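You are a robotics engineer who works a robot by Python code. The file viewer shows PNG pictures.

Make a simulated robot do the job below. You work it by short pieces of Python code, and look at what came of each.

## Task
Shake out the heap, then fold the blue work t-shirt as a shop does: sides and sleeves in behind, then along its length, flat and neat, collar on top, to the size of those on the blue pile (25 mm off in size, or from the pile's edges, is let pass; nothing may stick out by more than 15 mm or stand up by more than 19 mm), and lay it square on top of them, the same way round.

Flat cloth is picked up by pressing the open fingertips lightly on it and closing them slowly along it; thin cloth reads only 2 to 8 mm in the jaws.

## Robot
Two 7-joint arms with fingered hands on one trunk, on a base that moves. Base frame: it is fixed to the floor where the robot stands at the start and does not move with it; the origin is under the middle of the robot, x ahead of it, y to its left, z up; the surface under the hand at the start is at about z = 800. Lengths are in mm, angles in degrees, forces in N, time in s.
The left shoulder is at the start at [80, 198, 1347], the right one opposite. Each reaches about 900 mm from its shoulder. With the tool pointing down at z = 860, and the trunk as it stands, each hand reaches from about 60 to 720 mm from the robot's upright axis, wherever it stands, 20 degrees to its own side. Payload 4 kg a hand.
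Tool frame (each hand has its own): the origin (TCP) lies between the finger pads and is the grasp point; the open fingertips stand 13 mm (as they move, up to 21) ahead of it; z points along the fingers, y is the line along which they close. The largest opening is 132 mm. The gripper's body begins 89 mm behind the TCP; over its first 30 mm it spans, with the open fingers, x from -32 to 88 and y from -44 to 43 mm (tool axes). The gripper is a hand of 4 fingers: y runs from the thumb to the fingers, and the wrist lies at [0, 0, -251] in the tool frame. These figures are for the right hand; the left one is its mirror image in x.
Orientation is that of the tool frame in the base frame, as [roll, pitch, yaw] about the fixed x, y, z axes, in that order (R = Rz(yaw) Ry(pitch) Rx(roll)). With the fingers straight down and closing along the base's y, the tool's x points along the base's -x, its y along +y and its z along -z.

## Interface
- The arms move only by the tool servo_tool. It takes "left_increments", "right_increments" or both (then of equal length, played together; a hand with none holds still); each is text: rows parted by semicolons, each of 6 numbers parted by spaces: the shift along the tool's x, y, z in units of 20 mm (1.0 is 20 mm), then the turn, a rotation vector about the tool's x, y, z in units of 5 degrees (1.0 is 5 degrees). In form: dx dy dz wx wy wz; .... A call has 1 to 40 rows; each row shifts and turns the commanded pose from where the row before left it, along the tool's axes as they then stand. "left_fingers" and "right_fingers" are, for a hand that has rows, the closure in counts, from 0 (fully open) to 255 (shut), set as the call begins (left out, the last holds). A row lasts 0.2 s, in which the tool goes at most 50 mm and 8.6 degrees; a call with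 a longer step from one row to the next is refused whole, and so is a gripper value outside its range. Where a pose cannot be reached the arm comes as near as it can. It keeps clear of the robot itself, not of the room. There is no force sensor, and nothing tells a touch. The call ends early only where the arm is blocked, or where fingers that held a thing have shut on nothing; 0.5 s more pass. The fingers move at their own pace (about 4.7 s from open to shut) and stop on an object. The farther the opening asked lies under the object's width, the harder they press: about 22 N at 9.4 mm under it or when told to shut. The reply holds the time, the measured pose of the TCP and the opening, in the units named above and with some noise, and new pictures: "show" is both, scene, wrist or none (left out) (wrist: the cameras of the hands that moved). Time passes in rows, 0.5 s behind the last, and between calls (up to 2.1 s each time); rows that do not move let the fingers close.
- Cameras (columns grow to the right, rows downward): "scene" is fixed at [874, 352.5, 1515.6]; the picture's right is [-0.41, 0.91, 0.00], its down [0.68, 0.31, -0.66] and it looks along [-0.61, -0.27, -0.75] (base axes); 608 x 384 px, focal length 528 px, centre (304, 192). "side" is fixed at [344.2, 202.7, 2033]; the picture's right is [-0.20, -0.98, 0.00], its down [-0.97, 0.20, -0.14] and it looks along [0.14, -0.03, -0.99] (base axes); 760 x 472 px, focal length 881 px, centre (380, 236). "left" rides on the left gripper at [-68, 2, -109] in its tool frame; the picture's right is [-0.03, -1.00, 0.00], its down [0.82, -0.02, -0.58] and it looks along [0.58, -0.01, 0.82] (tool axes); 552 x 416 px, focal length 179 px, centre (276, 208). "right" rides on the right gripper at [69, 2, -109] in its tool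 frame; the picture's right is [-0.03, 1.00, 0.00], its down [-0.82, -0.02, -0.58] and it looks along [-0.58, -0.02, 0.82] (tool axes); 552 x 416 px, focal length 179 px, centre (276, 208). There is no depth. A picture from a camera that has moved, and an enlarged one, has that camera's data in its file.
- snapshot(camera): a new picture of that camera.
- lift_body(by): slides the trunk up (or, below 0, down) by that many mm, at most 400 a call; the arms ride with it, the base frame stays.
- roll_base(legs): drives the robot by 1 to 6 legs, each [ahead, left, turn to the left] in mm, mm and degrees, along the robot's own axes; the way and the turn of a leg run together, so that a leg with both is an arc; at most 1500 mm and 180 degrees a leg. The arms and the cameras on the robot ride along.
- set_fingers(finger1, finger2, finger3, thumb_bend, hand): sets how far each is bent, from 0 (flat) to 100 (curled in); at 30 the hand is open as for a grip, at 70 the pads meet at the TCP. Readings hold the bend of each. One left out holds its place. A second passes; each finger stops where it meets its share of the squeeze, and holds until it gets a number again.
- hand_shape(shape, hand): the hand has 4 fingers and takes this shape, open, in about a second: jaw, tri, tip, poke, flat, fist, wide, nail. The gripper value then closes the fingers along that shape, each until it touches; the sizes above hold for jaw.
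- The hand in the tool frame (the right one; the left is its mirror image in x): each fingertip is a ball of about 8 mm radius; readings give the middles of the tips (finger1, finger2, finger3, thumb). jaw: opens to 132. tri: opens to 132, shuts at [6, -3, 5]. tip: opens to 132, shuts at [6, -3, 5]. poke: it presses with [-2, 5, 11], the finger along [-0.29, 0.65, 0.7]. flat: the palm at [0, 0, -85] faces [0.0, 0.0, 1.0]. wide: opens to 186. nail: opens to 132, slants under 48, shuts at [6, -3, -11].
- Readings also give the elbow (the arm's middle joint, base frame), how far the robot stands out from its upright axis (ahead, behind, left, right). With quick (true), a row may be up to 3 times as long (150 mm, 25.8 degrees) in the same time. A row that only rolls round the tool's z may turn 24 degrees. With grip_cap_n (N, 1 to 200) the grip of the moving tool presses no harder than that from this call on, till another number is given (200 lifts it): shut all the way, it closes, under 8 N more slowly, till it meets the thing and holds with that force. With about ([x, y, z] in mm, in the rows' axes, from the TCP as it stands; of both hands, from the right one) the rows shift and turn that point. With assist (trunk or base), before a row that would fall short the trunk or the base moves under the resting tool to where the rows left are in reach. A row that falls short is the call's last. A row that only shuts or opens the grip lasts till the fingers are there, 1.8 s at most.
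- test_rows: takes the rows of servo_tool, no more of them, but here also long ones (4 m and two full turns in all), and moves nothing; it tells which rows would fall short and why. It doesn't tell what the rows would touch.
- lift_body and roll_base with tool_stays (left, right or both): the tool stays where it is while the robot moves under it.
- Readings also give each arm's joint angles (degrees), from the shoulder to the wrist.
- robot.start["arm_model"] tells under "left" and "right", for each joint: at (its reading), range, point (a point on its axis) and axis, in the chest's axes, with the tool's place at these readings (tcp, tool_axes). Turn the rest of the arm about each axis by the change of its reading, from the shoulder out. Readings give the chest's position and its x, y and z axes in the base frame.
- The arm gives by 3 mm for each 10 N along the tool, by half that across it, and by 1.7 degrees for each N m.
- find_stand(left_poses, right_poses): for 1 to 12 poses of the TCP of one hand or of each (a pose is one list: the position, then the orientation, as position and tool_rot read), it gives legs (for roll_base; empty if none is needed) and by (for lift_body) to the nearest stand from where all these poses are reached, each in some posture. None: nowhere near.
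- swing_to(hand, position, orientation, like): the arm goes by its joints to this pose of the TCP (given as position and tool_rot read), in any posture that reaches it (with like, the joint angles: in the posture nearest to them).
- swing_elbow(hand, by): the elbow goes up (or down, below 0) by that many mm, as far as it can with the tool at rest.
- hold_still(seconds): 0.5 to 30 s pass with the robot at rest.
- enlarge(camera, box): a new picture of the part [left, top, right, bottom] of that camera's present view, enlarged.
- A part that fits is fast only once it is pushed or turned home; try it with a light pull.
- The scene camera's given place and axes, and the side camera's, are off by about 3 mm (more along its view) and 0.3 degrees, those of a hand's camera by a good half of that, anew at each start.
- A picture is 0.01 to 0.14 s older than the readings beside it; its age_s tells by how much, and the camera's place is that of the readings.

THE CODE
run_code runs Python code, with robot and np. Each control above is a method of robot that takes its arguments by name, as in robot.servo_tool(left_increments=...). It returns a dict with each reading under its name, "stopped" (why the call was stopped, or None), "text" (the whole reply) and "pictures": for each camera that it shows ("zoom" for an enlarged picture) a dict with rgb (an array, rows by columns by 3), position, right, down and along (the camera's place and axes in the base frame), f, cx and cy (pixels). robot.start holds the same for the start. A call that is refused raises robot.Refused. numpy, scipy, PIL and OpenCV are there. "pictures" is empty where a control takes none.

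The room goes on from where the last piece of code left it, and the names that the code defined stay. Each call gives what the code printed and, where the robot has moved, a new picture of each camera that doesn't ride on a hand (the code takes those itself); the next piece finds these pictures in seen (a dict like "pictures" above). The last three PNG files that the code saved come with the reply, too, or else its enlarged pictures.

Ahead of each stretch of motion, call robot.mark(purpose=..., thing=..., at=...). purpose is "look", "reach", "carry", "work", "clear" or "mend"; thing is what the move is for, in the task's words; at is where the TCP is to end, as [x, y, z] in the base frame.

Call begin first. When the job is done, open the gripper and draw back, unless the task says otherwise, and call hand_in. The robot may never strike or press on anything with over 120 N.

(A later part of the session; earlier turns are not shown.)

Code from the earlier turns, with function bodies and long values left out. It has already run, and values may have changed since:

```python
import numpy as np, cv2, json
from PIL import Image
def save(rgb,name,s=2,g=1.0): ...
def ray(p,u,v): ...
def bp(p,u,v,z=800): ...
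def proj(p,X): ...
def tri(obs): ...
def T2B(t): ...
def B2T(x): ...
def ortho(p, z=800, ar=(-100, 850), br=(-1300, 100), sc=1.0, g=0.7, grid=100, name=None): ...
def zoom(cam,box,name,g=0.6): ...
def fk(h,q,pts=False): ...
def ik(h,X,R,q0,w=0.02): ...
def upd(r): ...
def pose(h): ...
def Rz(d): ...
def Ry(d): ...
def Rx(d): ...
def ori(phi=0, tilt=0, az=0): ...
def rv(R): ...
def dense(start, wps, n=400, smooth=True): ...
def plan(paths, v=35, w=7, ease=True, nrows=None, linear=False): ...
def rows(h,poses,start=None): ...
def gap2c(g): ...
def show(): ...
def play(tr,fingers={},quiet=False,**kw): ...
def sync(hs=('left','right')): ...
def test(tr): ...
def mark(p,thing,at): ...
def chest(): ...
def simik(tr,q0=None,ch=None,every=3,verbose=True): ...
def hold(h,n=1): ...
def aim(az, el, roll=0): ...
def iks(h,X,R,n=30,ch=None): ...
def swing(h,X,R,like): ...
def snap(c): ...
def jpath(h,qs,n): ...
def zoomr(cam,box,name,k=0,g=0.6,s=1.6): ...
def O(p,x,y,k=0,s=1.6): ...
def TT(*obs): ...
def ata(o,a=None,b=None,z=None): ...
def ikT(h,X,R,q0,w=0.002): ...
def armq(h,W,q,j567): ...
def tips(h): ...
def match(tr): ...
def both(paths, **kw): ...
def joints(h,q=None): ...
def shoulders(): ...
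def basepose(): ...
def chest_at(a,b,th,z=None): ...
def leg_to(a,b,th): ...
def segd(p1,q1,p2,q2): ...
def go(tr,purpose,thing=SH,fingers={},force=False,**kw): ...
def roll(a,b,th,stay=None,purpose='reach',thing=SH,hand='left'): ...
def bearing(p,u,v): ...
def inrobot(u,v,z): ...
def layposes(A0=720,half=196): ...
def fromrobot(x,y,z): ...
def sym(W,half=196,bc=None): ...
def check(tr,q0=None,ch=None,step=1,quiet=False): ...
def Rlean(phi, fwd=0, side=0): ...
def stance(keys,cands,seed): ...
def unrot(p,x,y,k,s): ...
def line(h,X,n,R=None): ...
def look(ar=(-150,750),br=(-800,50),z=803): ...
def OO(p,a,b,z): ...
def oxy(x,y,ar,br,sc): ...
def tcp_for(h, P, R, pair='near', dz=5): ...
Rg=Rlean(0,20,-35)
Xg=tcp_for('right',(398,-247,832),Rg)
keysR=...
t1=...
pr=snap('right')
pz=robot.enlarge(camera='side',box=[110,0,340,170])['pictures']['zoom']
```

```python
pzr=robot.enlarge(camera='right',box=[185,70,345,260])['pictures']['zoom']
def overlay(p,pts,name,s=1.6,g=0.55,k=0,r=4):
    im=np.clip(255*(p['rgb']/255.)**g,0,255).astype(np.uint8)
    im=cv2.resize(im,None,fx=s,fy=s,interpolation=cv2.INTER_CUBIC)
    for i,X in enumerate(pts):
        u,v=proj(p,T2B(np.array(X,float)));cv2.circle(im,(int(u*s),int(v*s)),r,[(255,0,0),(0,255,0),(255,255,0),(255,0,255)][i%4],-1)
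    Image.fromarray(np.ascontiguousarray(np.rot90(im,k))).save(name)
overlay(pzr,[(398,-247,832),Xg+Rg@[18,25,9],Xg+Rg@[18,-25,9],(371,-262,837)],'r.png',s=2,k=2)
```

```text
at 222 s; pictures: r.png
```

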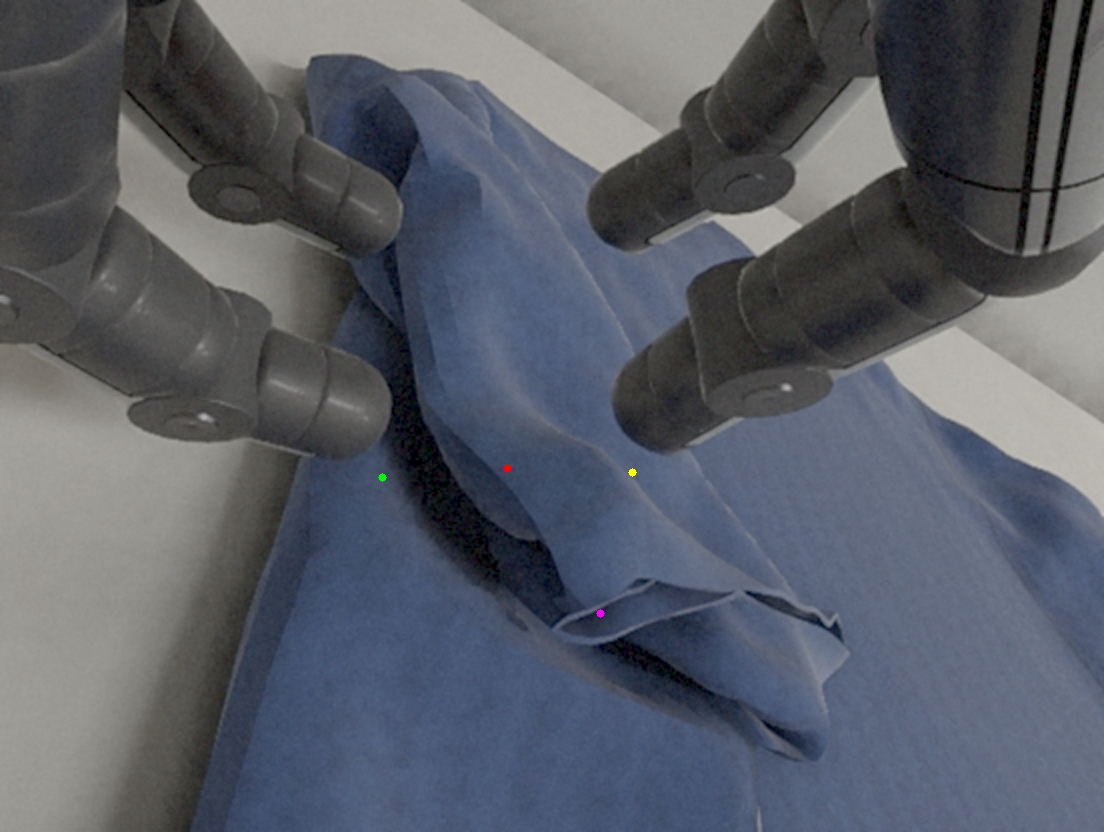

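```python
SL='left sleeve of the blue work t-shirt'
Xg=tcp_for('right',(396,-247,829),Rg)
r=go(plan({'right':[(Xg,Rg)]},v=12,w=5,ease=False),'reach',thing=SL)
r=go({'right':hold('right',7)},'reach',thing=SL,fingers={'right':255})
pzr=robot.enlarge(camera='right',box=[185,70,345,260])['pictures']['zoom'];overlay(pzr,[],'r0.png',s=1.6,k=2)
R1=Rlean(3,20,-28)
r=go(plan({'right':[(tcp_for('right',(408,-232,872),R1),R1)]},v=16,w=5,ease=False),'work',thing=SL)
pr=snap('right');save(pr['rgb'],'r.png',1.6,0.55)
pz=robot.enlarge(camera='side',box=[110,0,340,170])['pictures']['zoom']
ortho(pz,z=825,ar=(330,680),br=(-430,-130),sc=3.0,g=0.5,grid=50,name='o.png')
```

```text
right end q [  18.   26.   30.   24.   -3. -111.  -10.] {'err': 0, 'j2': 25, 'marg': 48, 'wb': -90, 'zmin': 1031, 'body': 306}
arms apart 184 OK
t 223.6 rows 4
left [ -10.7 -229.6  884.5] err [-0.7  0.4 -0.5] 0.3 deg gap 34.6 q [-50.5, -22.4, 51.9, 80.6, 46.3, -125.3, -59.9]
right [ 411.  -239.9  837.2] err [-0.2  0.9 -0.7] 0.3 deg gap 35.6 q [18.2, 25.6, 30.2, 22.5, -3.0, -109.2, -10.7]
right end q [  18.   26.   30.   22.   -3. -109.  -10.] {'err': 0, 'j2': 26, 'marg': 55, 'wb': -105, 'zmin': 1031, 'body': 311}
arms apart 190 OK
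t 227.8 rows 7
left [ -11.2 -229.8  884.6] err [-1.2  0.2 -0.4] 0.4 deg gap 34.6 q [-50.5, -22.4, 51.9, 80.6, 46.3, -125.3, -59.9]
right [ 410.2 -240.   838.2] err [-1.1  0.8  0.3] 0.2 deg gap 0.0 q [18.1, 25.5, 30.4, 22.6, -3.0, -109.3, -10.3]
right end q [  20.   21.   40.   28.    3. -113.  -16.] {'err': 0, 'j2': 21, 'marg': 51, 'wb': -108, 'zmin': 1051, 'body': 298}
arms apart 191 OK
t 229.2 rows 3
left [ -10.7 -229.7  884.5] err [-0.7  0.3 -0.5] 0.3 deg gap 34.6 q [-50.5, -22.4, 51.9, 80.6, 46.3, -125.3, -59.9]
right [ 423.1 -225.1  881.7] err [-0.1  1.   0.6] 0.3 deg gap 0.0 q [19.8, 19.6, 41.0, 28.0, 3.4, -113.1, -16.5]
at 230 s; pictures: scene, side, r0.png, r.png, o.png
```

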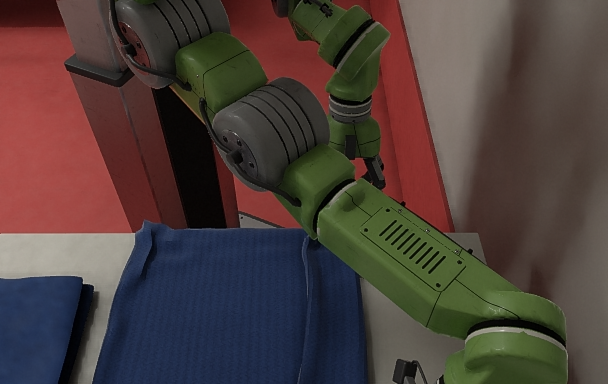

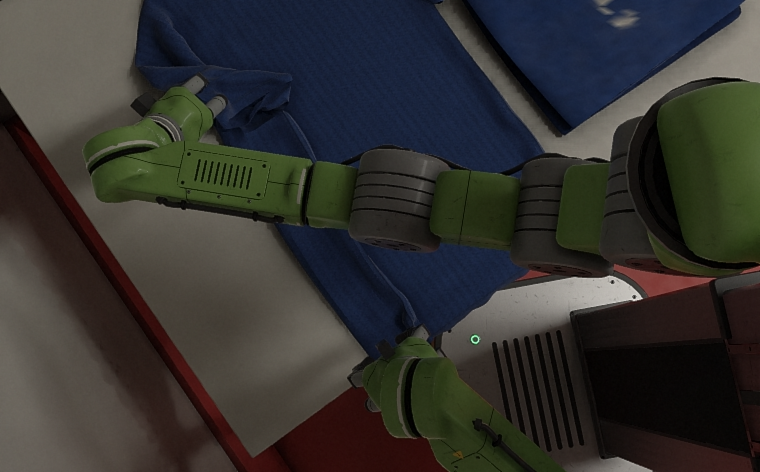

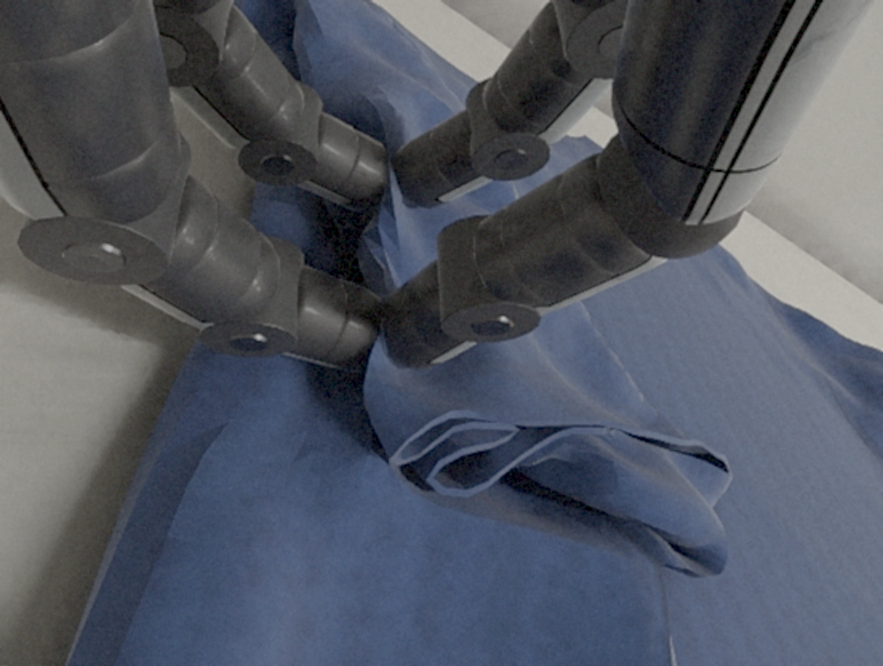

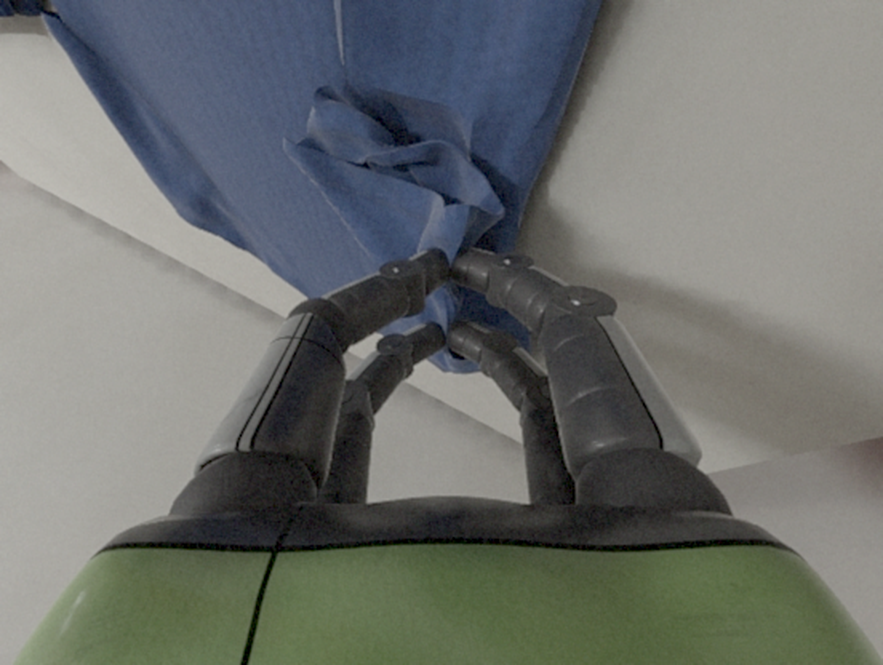

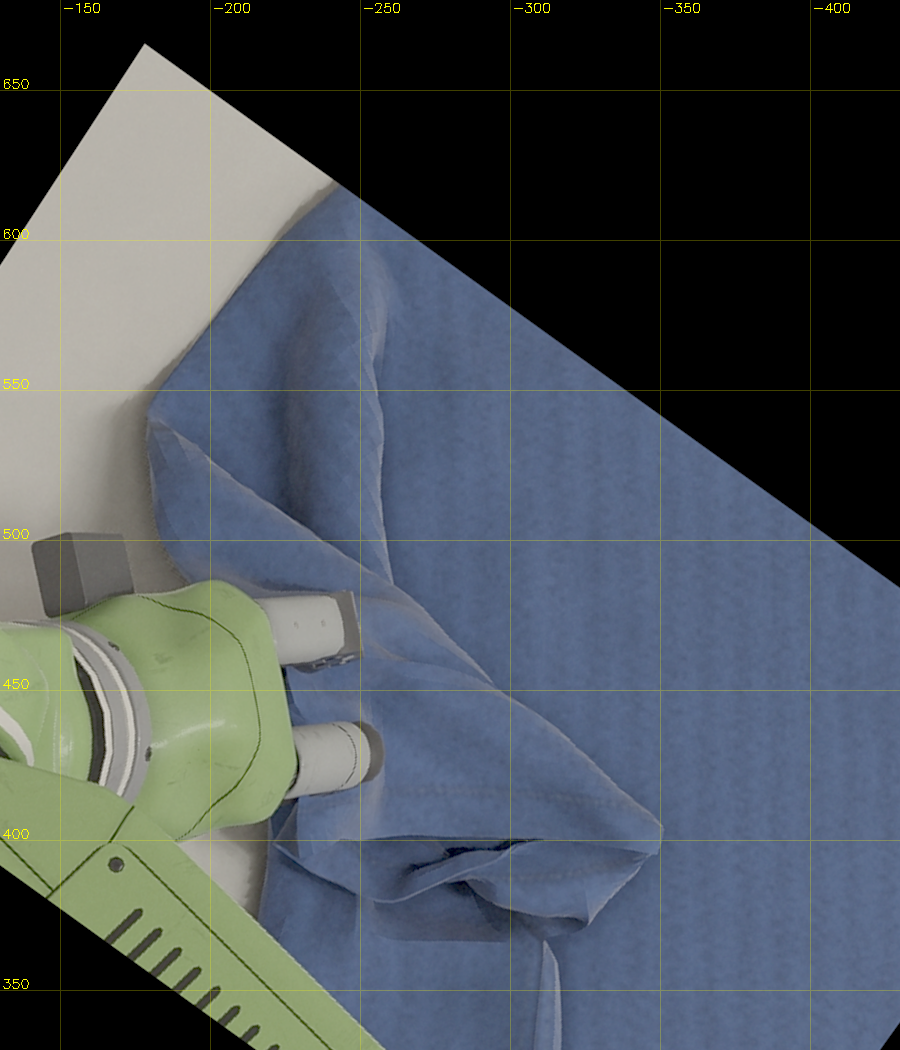

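```python
r=go(plan({'right':[((455,-200,935),Rlean(5,10,-15)),((505,-180,985),Rlean(8,-2,0))]},v=22,w=6),'work',thing=SL)
pr=snap('right');save(pr['rgb'],'r.png',1.6,0.55)
ps=snap('side');ortho(ps,z=805,ar=(250,750),br=(-550,-50),sc=2.0,g=0.5,grid=50,name='o.png')
pl=snap('left');save(pl['rgb'],'l.png',1.6,0.7)
```

```text
right end q [  35.   64.   13.   12.   37. -112.  -32.] {'err': 0, 'j2': 21, 'marg': 47, 'wb': -116, 'zmin': 1098, 'body': 299}
arms apart 196 OK
t 231.9 rows 9
left [ -10.7 -229.6  884.5] err [-0.7  0.4 -0.5] 0.3 deg gap 34.6 q [-50.4, -23.4, 53.8, 79.7, 46.1, -125.0, -60.1]
right [ 505.7 -178.7  984.2] err [ 0.7  1.3 -0.8] 0.2 deg gap 0.0 q [35.6, 63.9, 14.4, 12.2, 38.0, -112.9, -31.8]
at 233 s; pictures: scene, side, r.png, o.png, l.png
```

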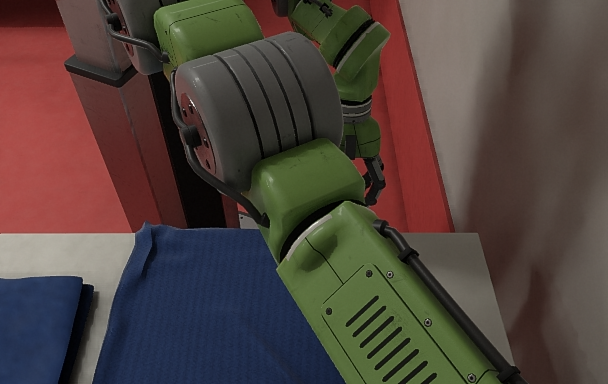

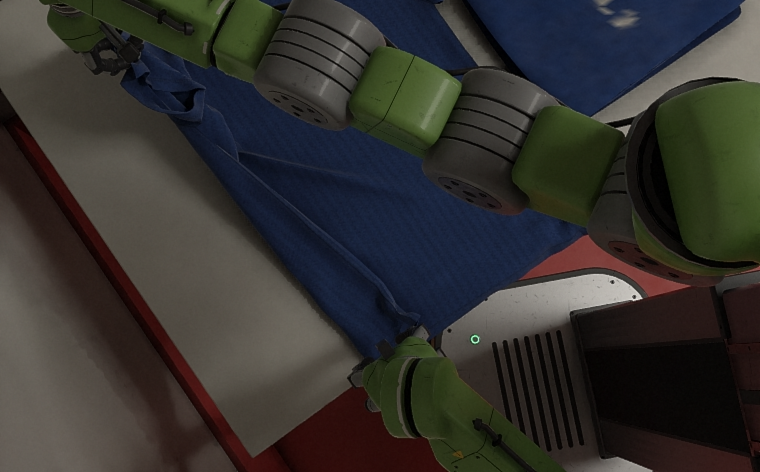

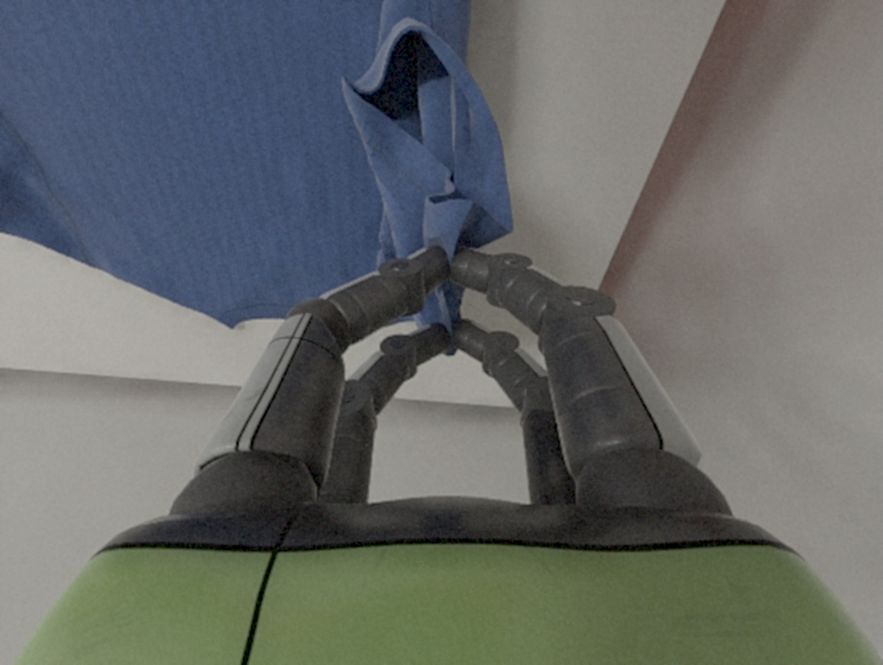

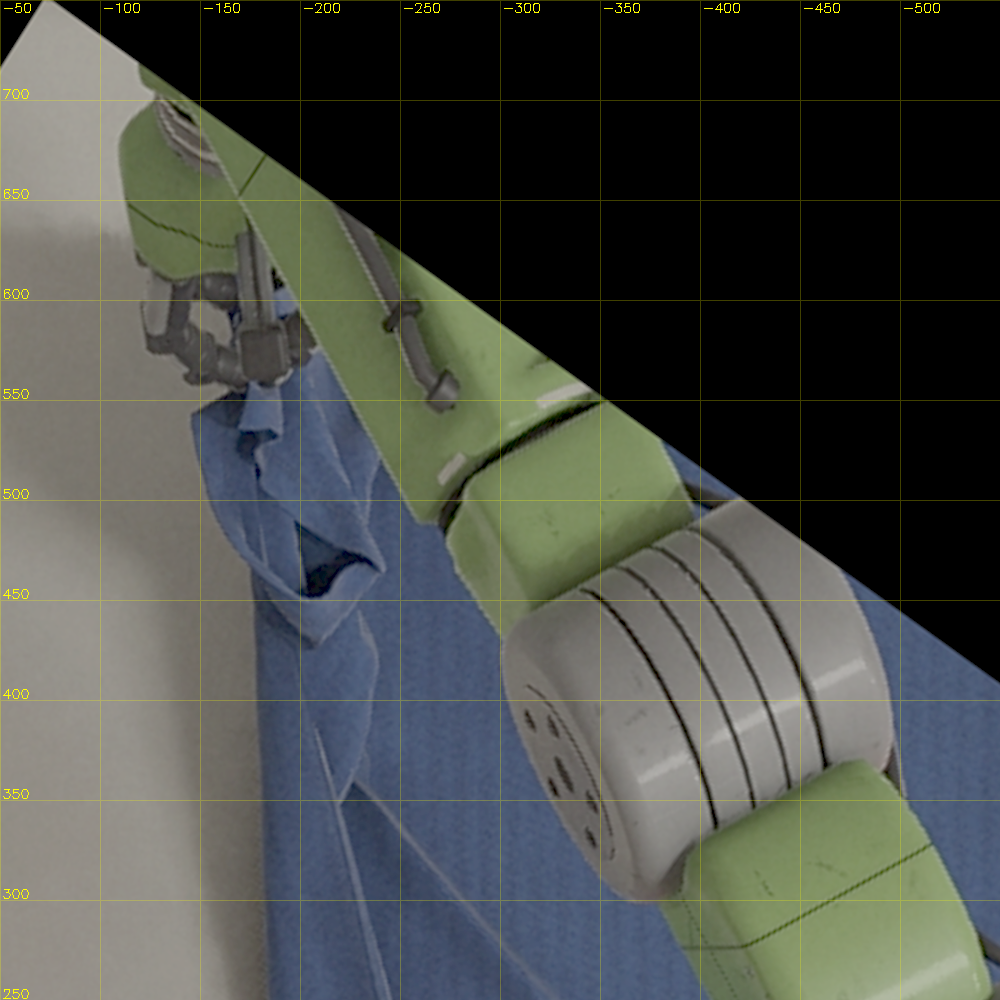

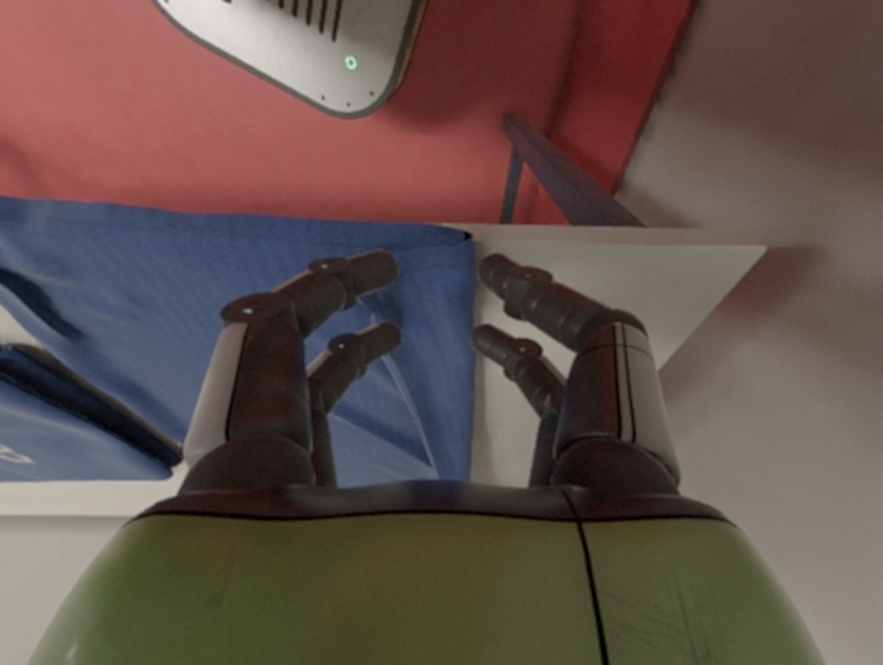

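```python
ortho(ps,z=803,ar=(-100,700),br=(-700,-50),sc=1.4,g=0.5,grid=50,name='o.png')
ortho(pr,z=803,ar=(250,760),br=(-700,-50),sc=1.6,g=0.6,grid=50,name='r.png')
pzr=zoomr('right',[190,0,350,230],'r2.png',k=2,g=0.5,s=1.6)
```

```text
at 233 s; pictures: o.png, r.png, r2.png
```

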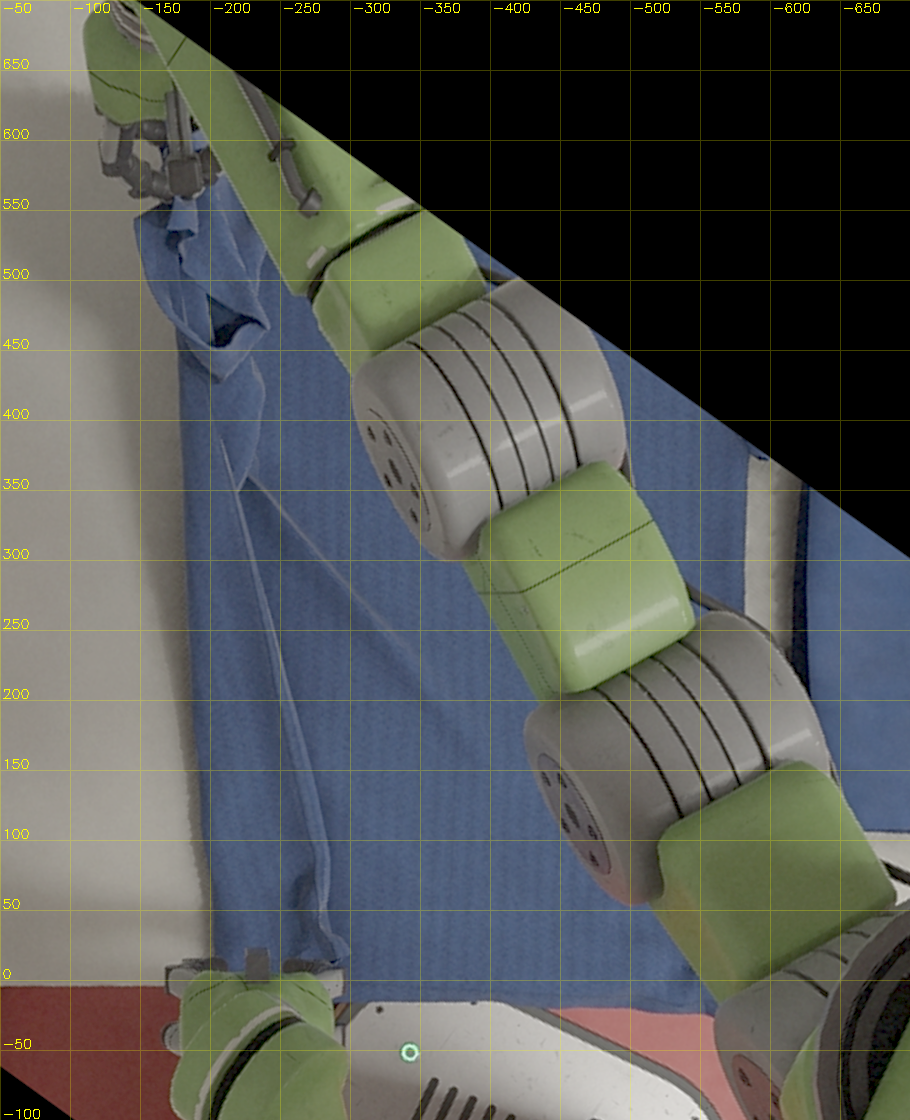

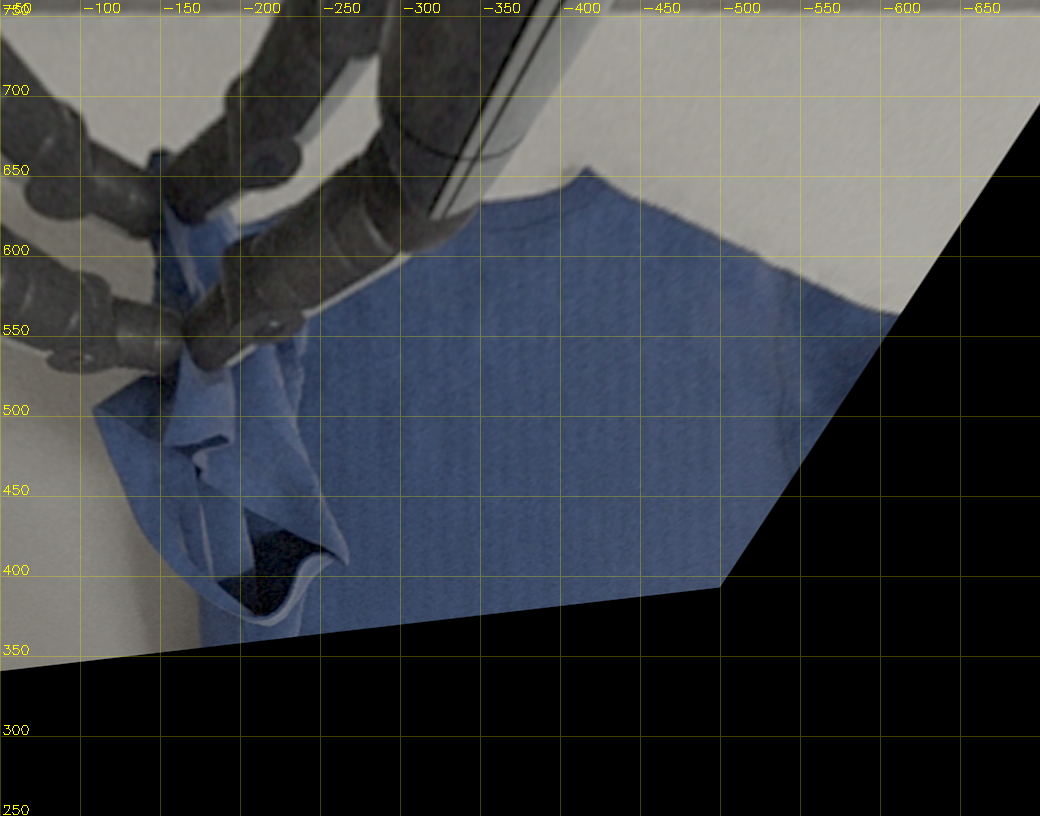

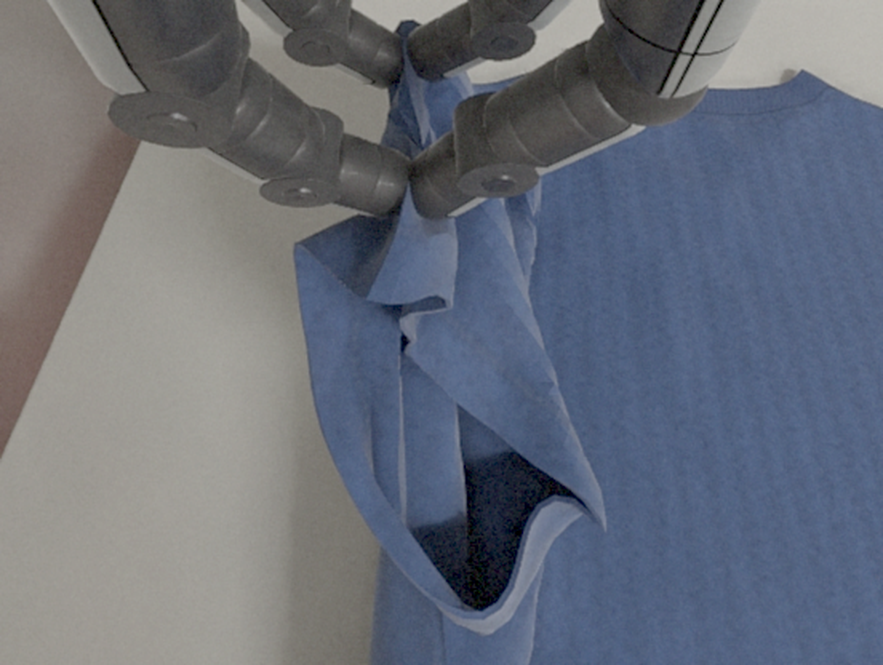

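```python
r=go(plan({'right':[((502,-262,970),Rlean(20,-2,12)),((498,-338,925),Rlean(34,-4,22)),((495,-392,868),Rlean(45,-8,28))]},v=22,w=6),'work',thing=SL)
if r:
    pr=snap('right');save(pr['rgb'],'r.png',1.6,0.55)
    ps=snap('side');ortho(ps,z=808,ar=(-100,700),br=(-700,-50),sc=1.4,g=0.5,grid=50,name='o.png')
    pl=snap('left');save(pl['rgb'],'l.png',1.6,0.7)
```

```text
right end q [  67.   37.   22.   26.   66. -116. -101.] {'err': 0, 'j2': 27, 'marg': 40, 'wb': -186, 'zmin': 1088, 'body': 323}
arms apart 259 OK
t 235.6 rows 14
left [ -10.8 -229.7  884.5] err [-0.8  0.3 -0.5] 0.3 deg gap 34.6 q [-50.3, -22.3, 51.6, 80.8, 46.3, -125.1, -60.2]
right [ 494.1 -391.4  867.6] err [-0.9  0.6 -0.4] 0.1 deg gap 0.0 q [67.0, 37.2, 20.7, 26.7, 65.9, -115.5, -101.1]
at 236 s; pictures: scene, side, r.png, o.png, l.png
```

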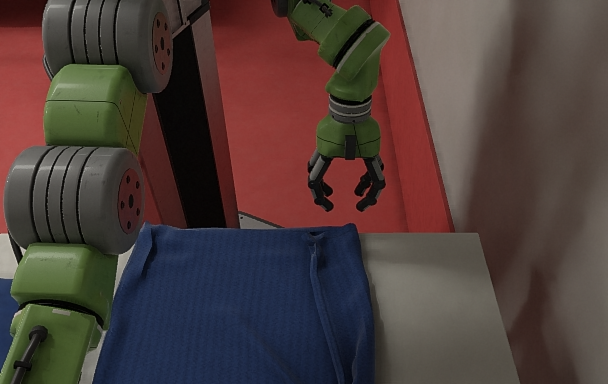

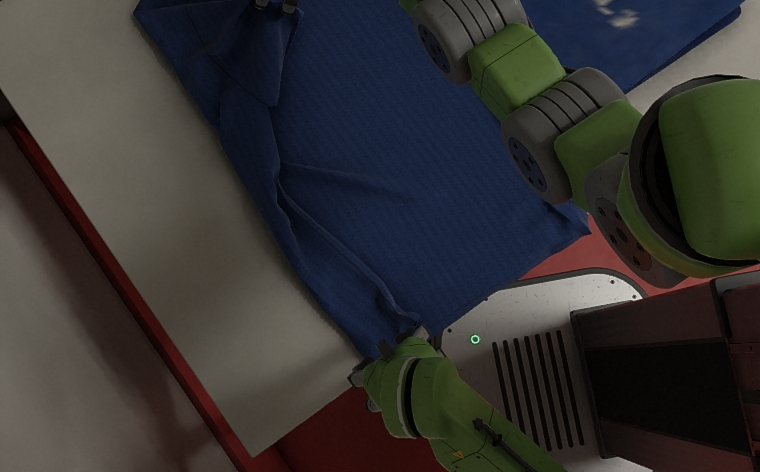

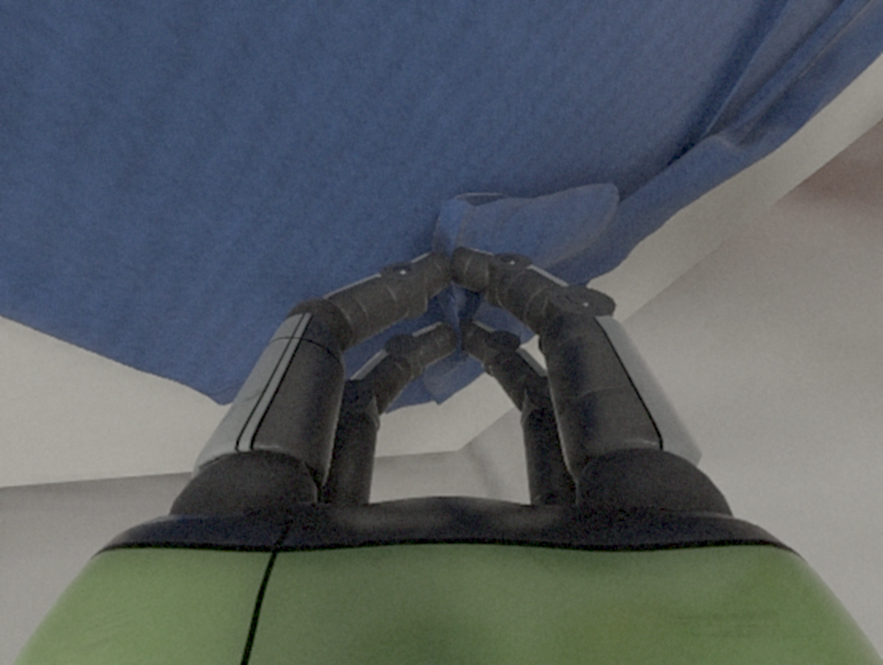

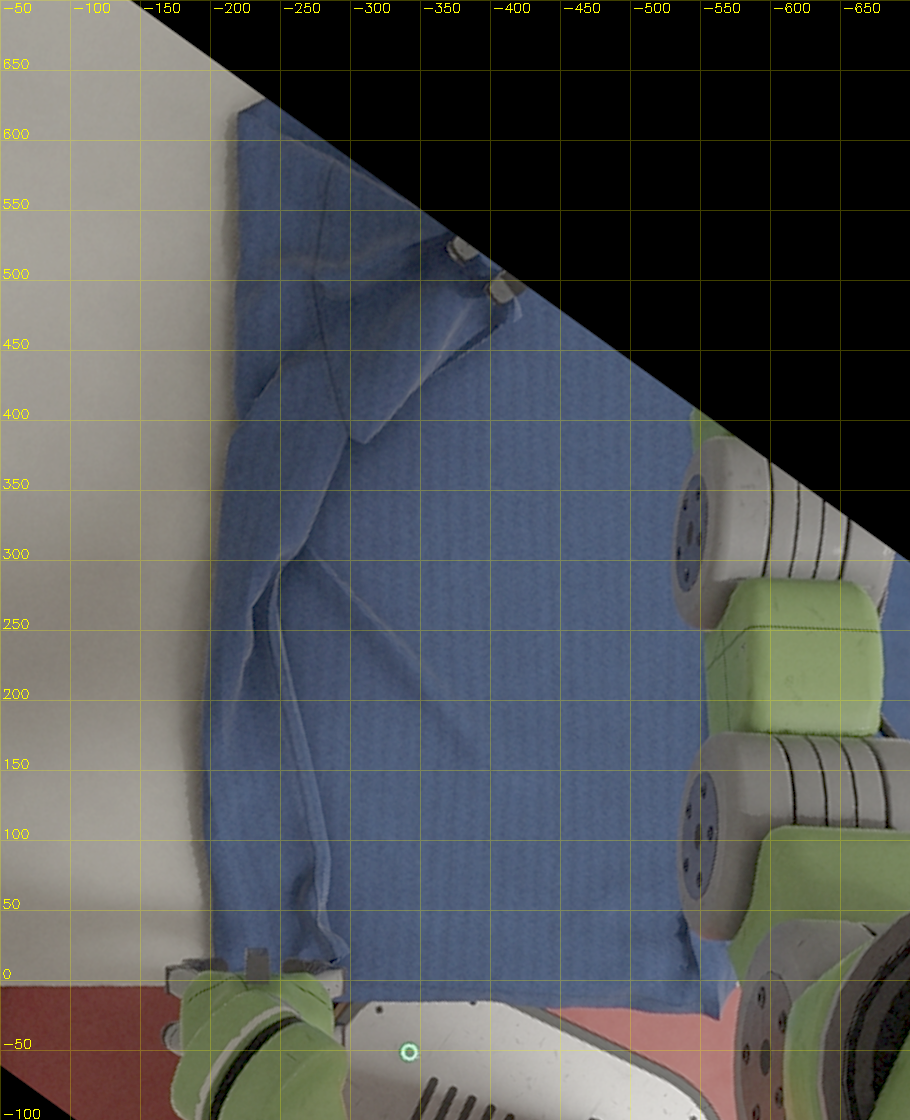

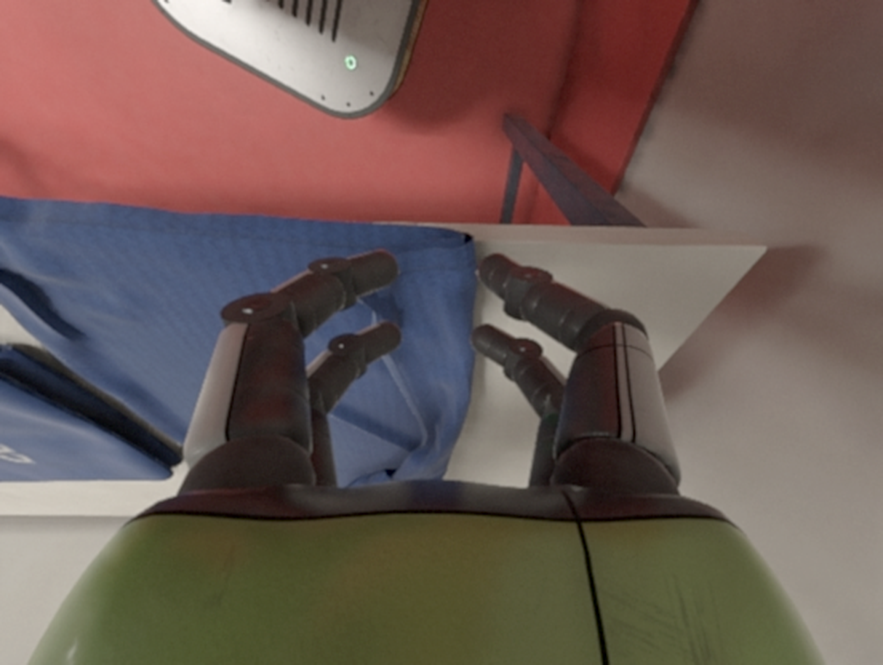

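```python
pzl=zoomr('left',[190,110,330,250],'l.png',k=2,g=0.6,s=1.8)
pzs=zoomr('scene',[200,205,400,384],'s.png',k=2,g=0.5,s=1.6)
pz=robot.enlarge(camera='side',box=[120,0,440,340])['pictures']['zoom']
ortho(pz,z=812,ar=(100,650),br=(-480,-150),sc=2.0,g=0.5,grid=50,name='o.png')
```

```text
at 236 s; pictures: l.png, s.png, o.png
```

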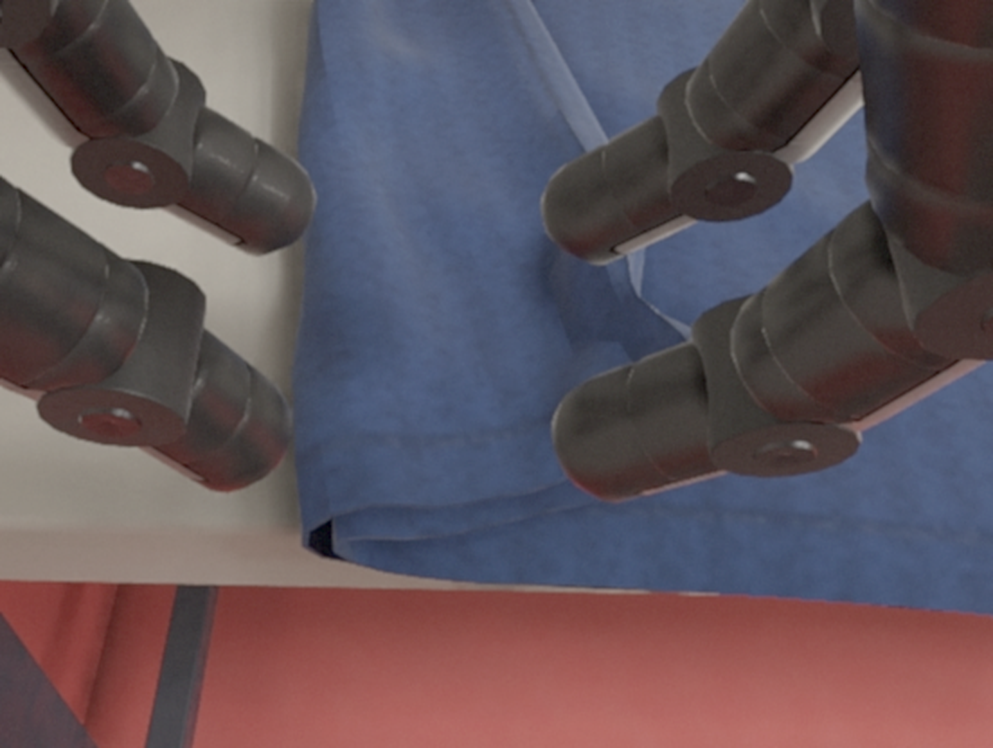

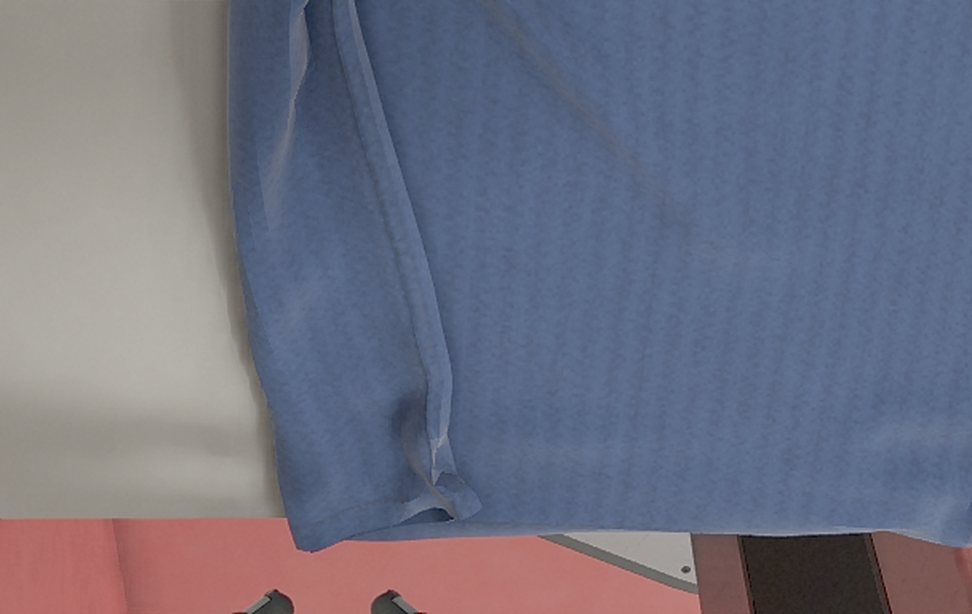

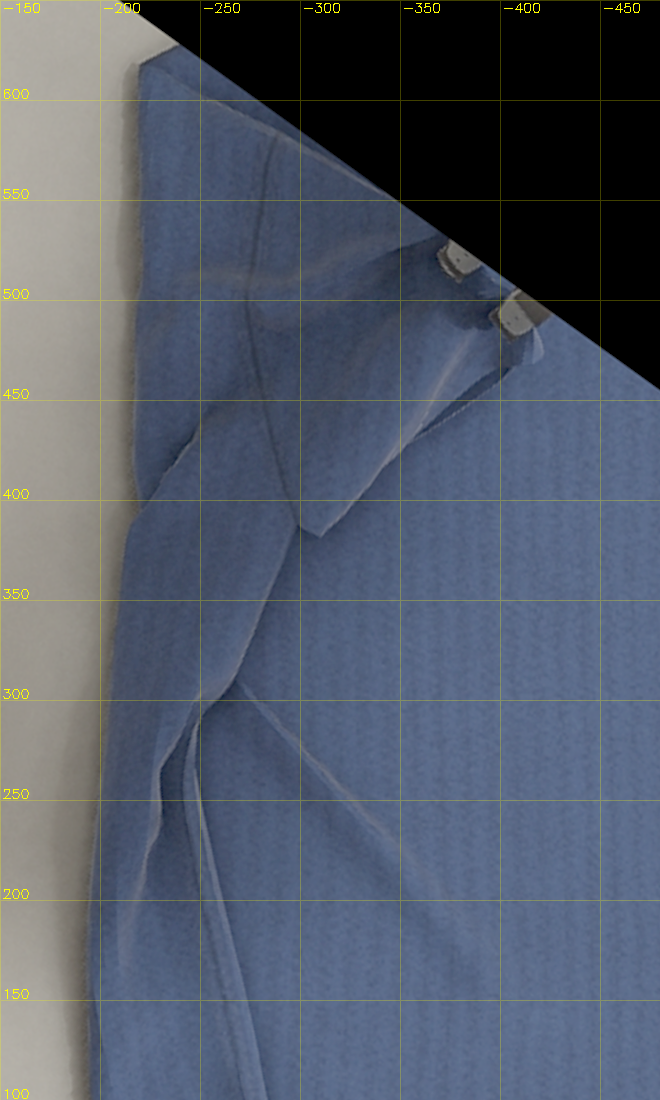

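```python
RL=Rlean(180,0,0)
t1=both({'left':[((35,-248,868),Rlean(180,3,0)),((56,-254,835),RL)],'right':[((492,-391,848),Rlean(45,-8,26))]},v=18,w=5)
r=go({'left':t1['left'],'right':t1['right']},'reach')
r=go({'left':line('left',(56,-254,817),3)},'reach')
r=go({'left':line('left',(28,-262,817),6)},'work')
pl=snap('left');save(pl['rgb'],'l.png',1.6,0.7)
ps=snap('side');ortho(ps,z=808,ar=(-100,700),br=(-700,-50),sc=1.4,g=0.5,grid=50,name='o.png')
```

```text
left end q [ -56.    2.   40.   56.   42. -122.  -57.] {'err': 0, 'j2': -21, 'marg': 37, 'wb': -232, 'zmin': 1086, 'body': 237}
right end q [  66.   38.   17.   27.   62. -112. -103.] {'err': 0, 'j2': 38, 'marg': 40, 'wb': -391, 'zmin': 1072, 'body': 348}
arms apart 264 OK
t 238.3 rows 8
left [  55.5 -253.3  835.3] err [-0.5  0.7  0.3] 0.2 deg gap 34.6 q [-56.5, 1.2, 41.3, 55.8, 41.9, -121.5, -56.6]
right [ 491.9 -390.3  847.3] err [-0.1  0.7 -0.7] 0.4 deg gap 0.0 q [66.2, 38.4, 17.2, 26.6, 62.2, -111.7, -103.1]
left end q [ -56.    3.   38.   55.   40. -117.  -59.] {'err': 0, 'j2': 2, 'marg': 44, 'wb': -254, 'zmin': 1068, 'body': 240}
arms apart 271 OK
t 239.4 rows 3
left [  55.6 -253.8  818.6] err [-0.4  0.2  1.6] 0.2 deg gap 34.9 q [-56.6, 2.2, 38.7, 55.0, 39.8, -117.8, -58.7]
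right [ 491.8 -390.3  847.5] err [-0.2  0.7 -0.5] 0.4 deg gap 0.0 q [66.2, 38.5, 17.1, 26.5, 62.2, -111.7, -103.1]
left end q [ -57.   -5.   42.   60.   41. -120.  -57.] {'err': 0, 'j2': -5, 'marg': 44, 'wb': -255, 'zmin': 1068, 'body': 233}
arms apart 276 OK
t 240.9 rows 6
left [  28.8 -261.3  819.1] err [0.8 0.7 2.1] 0.2 deg gap 33.8 q [-57.0, -5.1, 42.4, 60.3, 41.1, -120.0, -56.9]
right [ 491.9 -390.3  847.3] err [-0.1  0.7 -0.7] 0.4 deg gap 0.0 q [66.2, 38.5, 17.1, 26.5, 62.2, -111.7, -103.1]
at 241 s; pictures: scene, side, l.png, o.png
```

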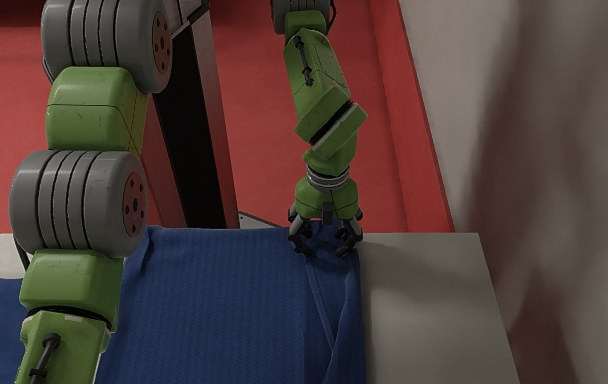

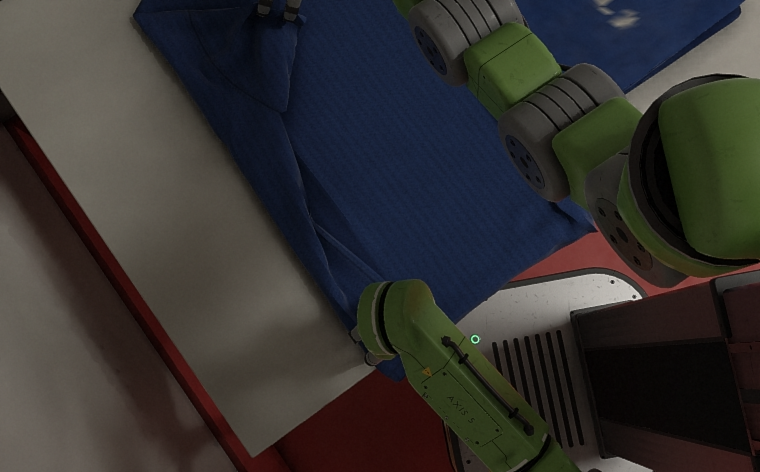

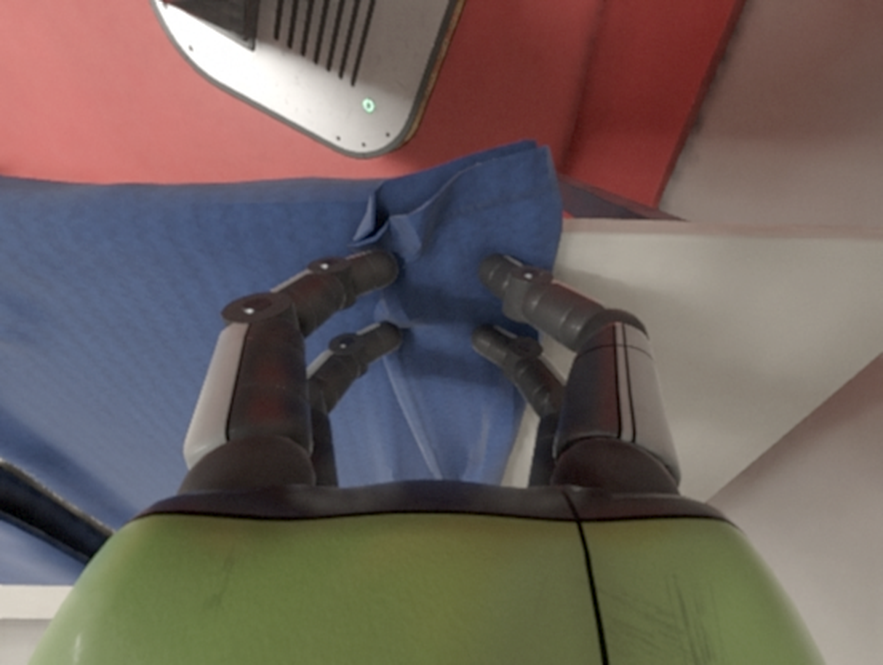

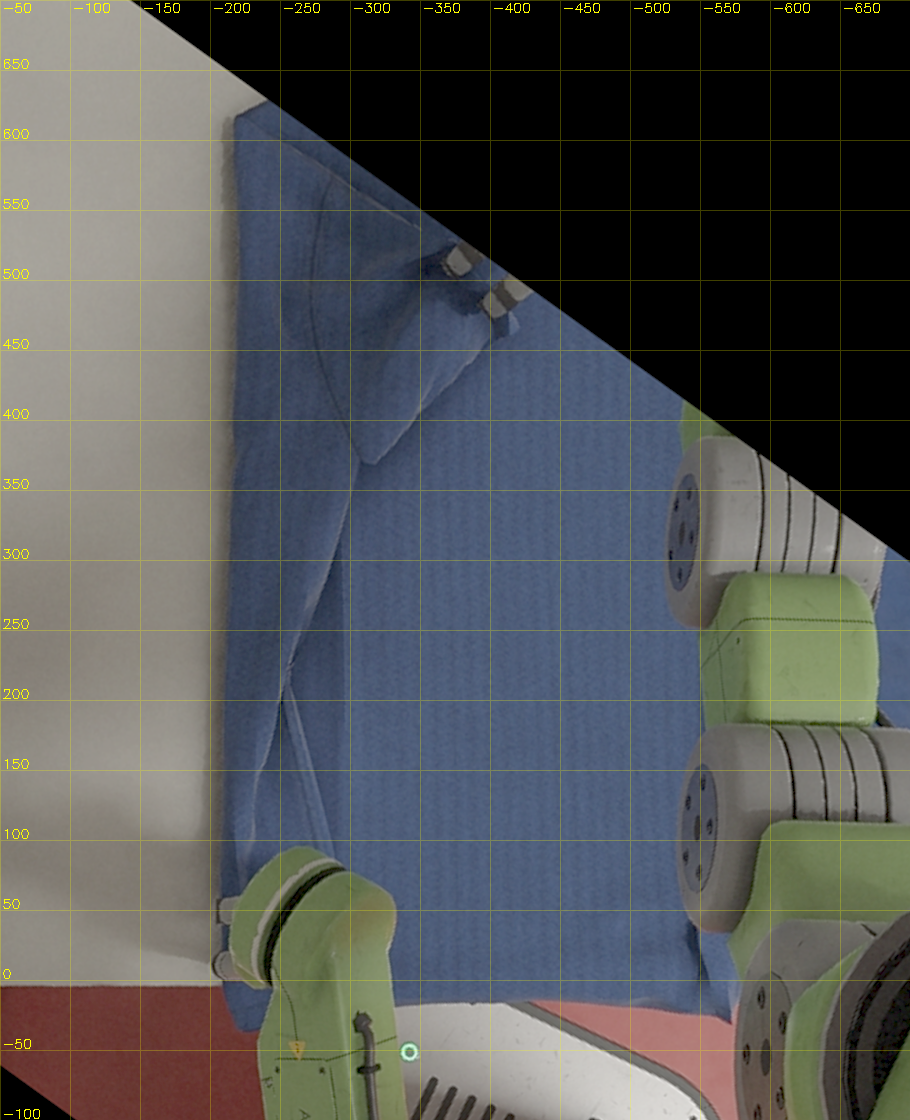

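```python
pzs=zoomr('scene',[240,205,400,384],'s.png',k=2,g=0.5,s=1.6)
pz=robot.enlarge(camera='side',box=[200,60,420,320])['pictures']['zoom']
ortho(pz,z=812,ar=(50,450),br=(-380,-170),sc=3.0,g=0.5,grid=50,name='o.png')
pr=snap('right');pzr=zoomr('right',[330,0,552,200],'r.png',k=2,g=0.5,s=1.8)
```

```text
at 241 s; pictures: s.png, o.png, r.png
```

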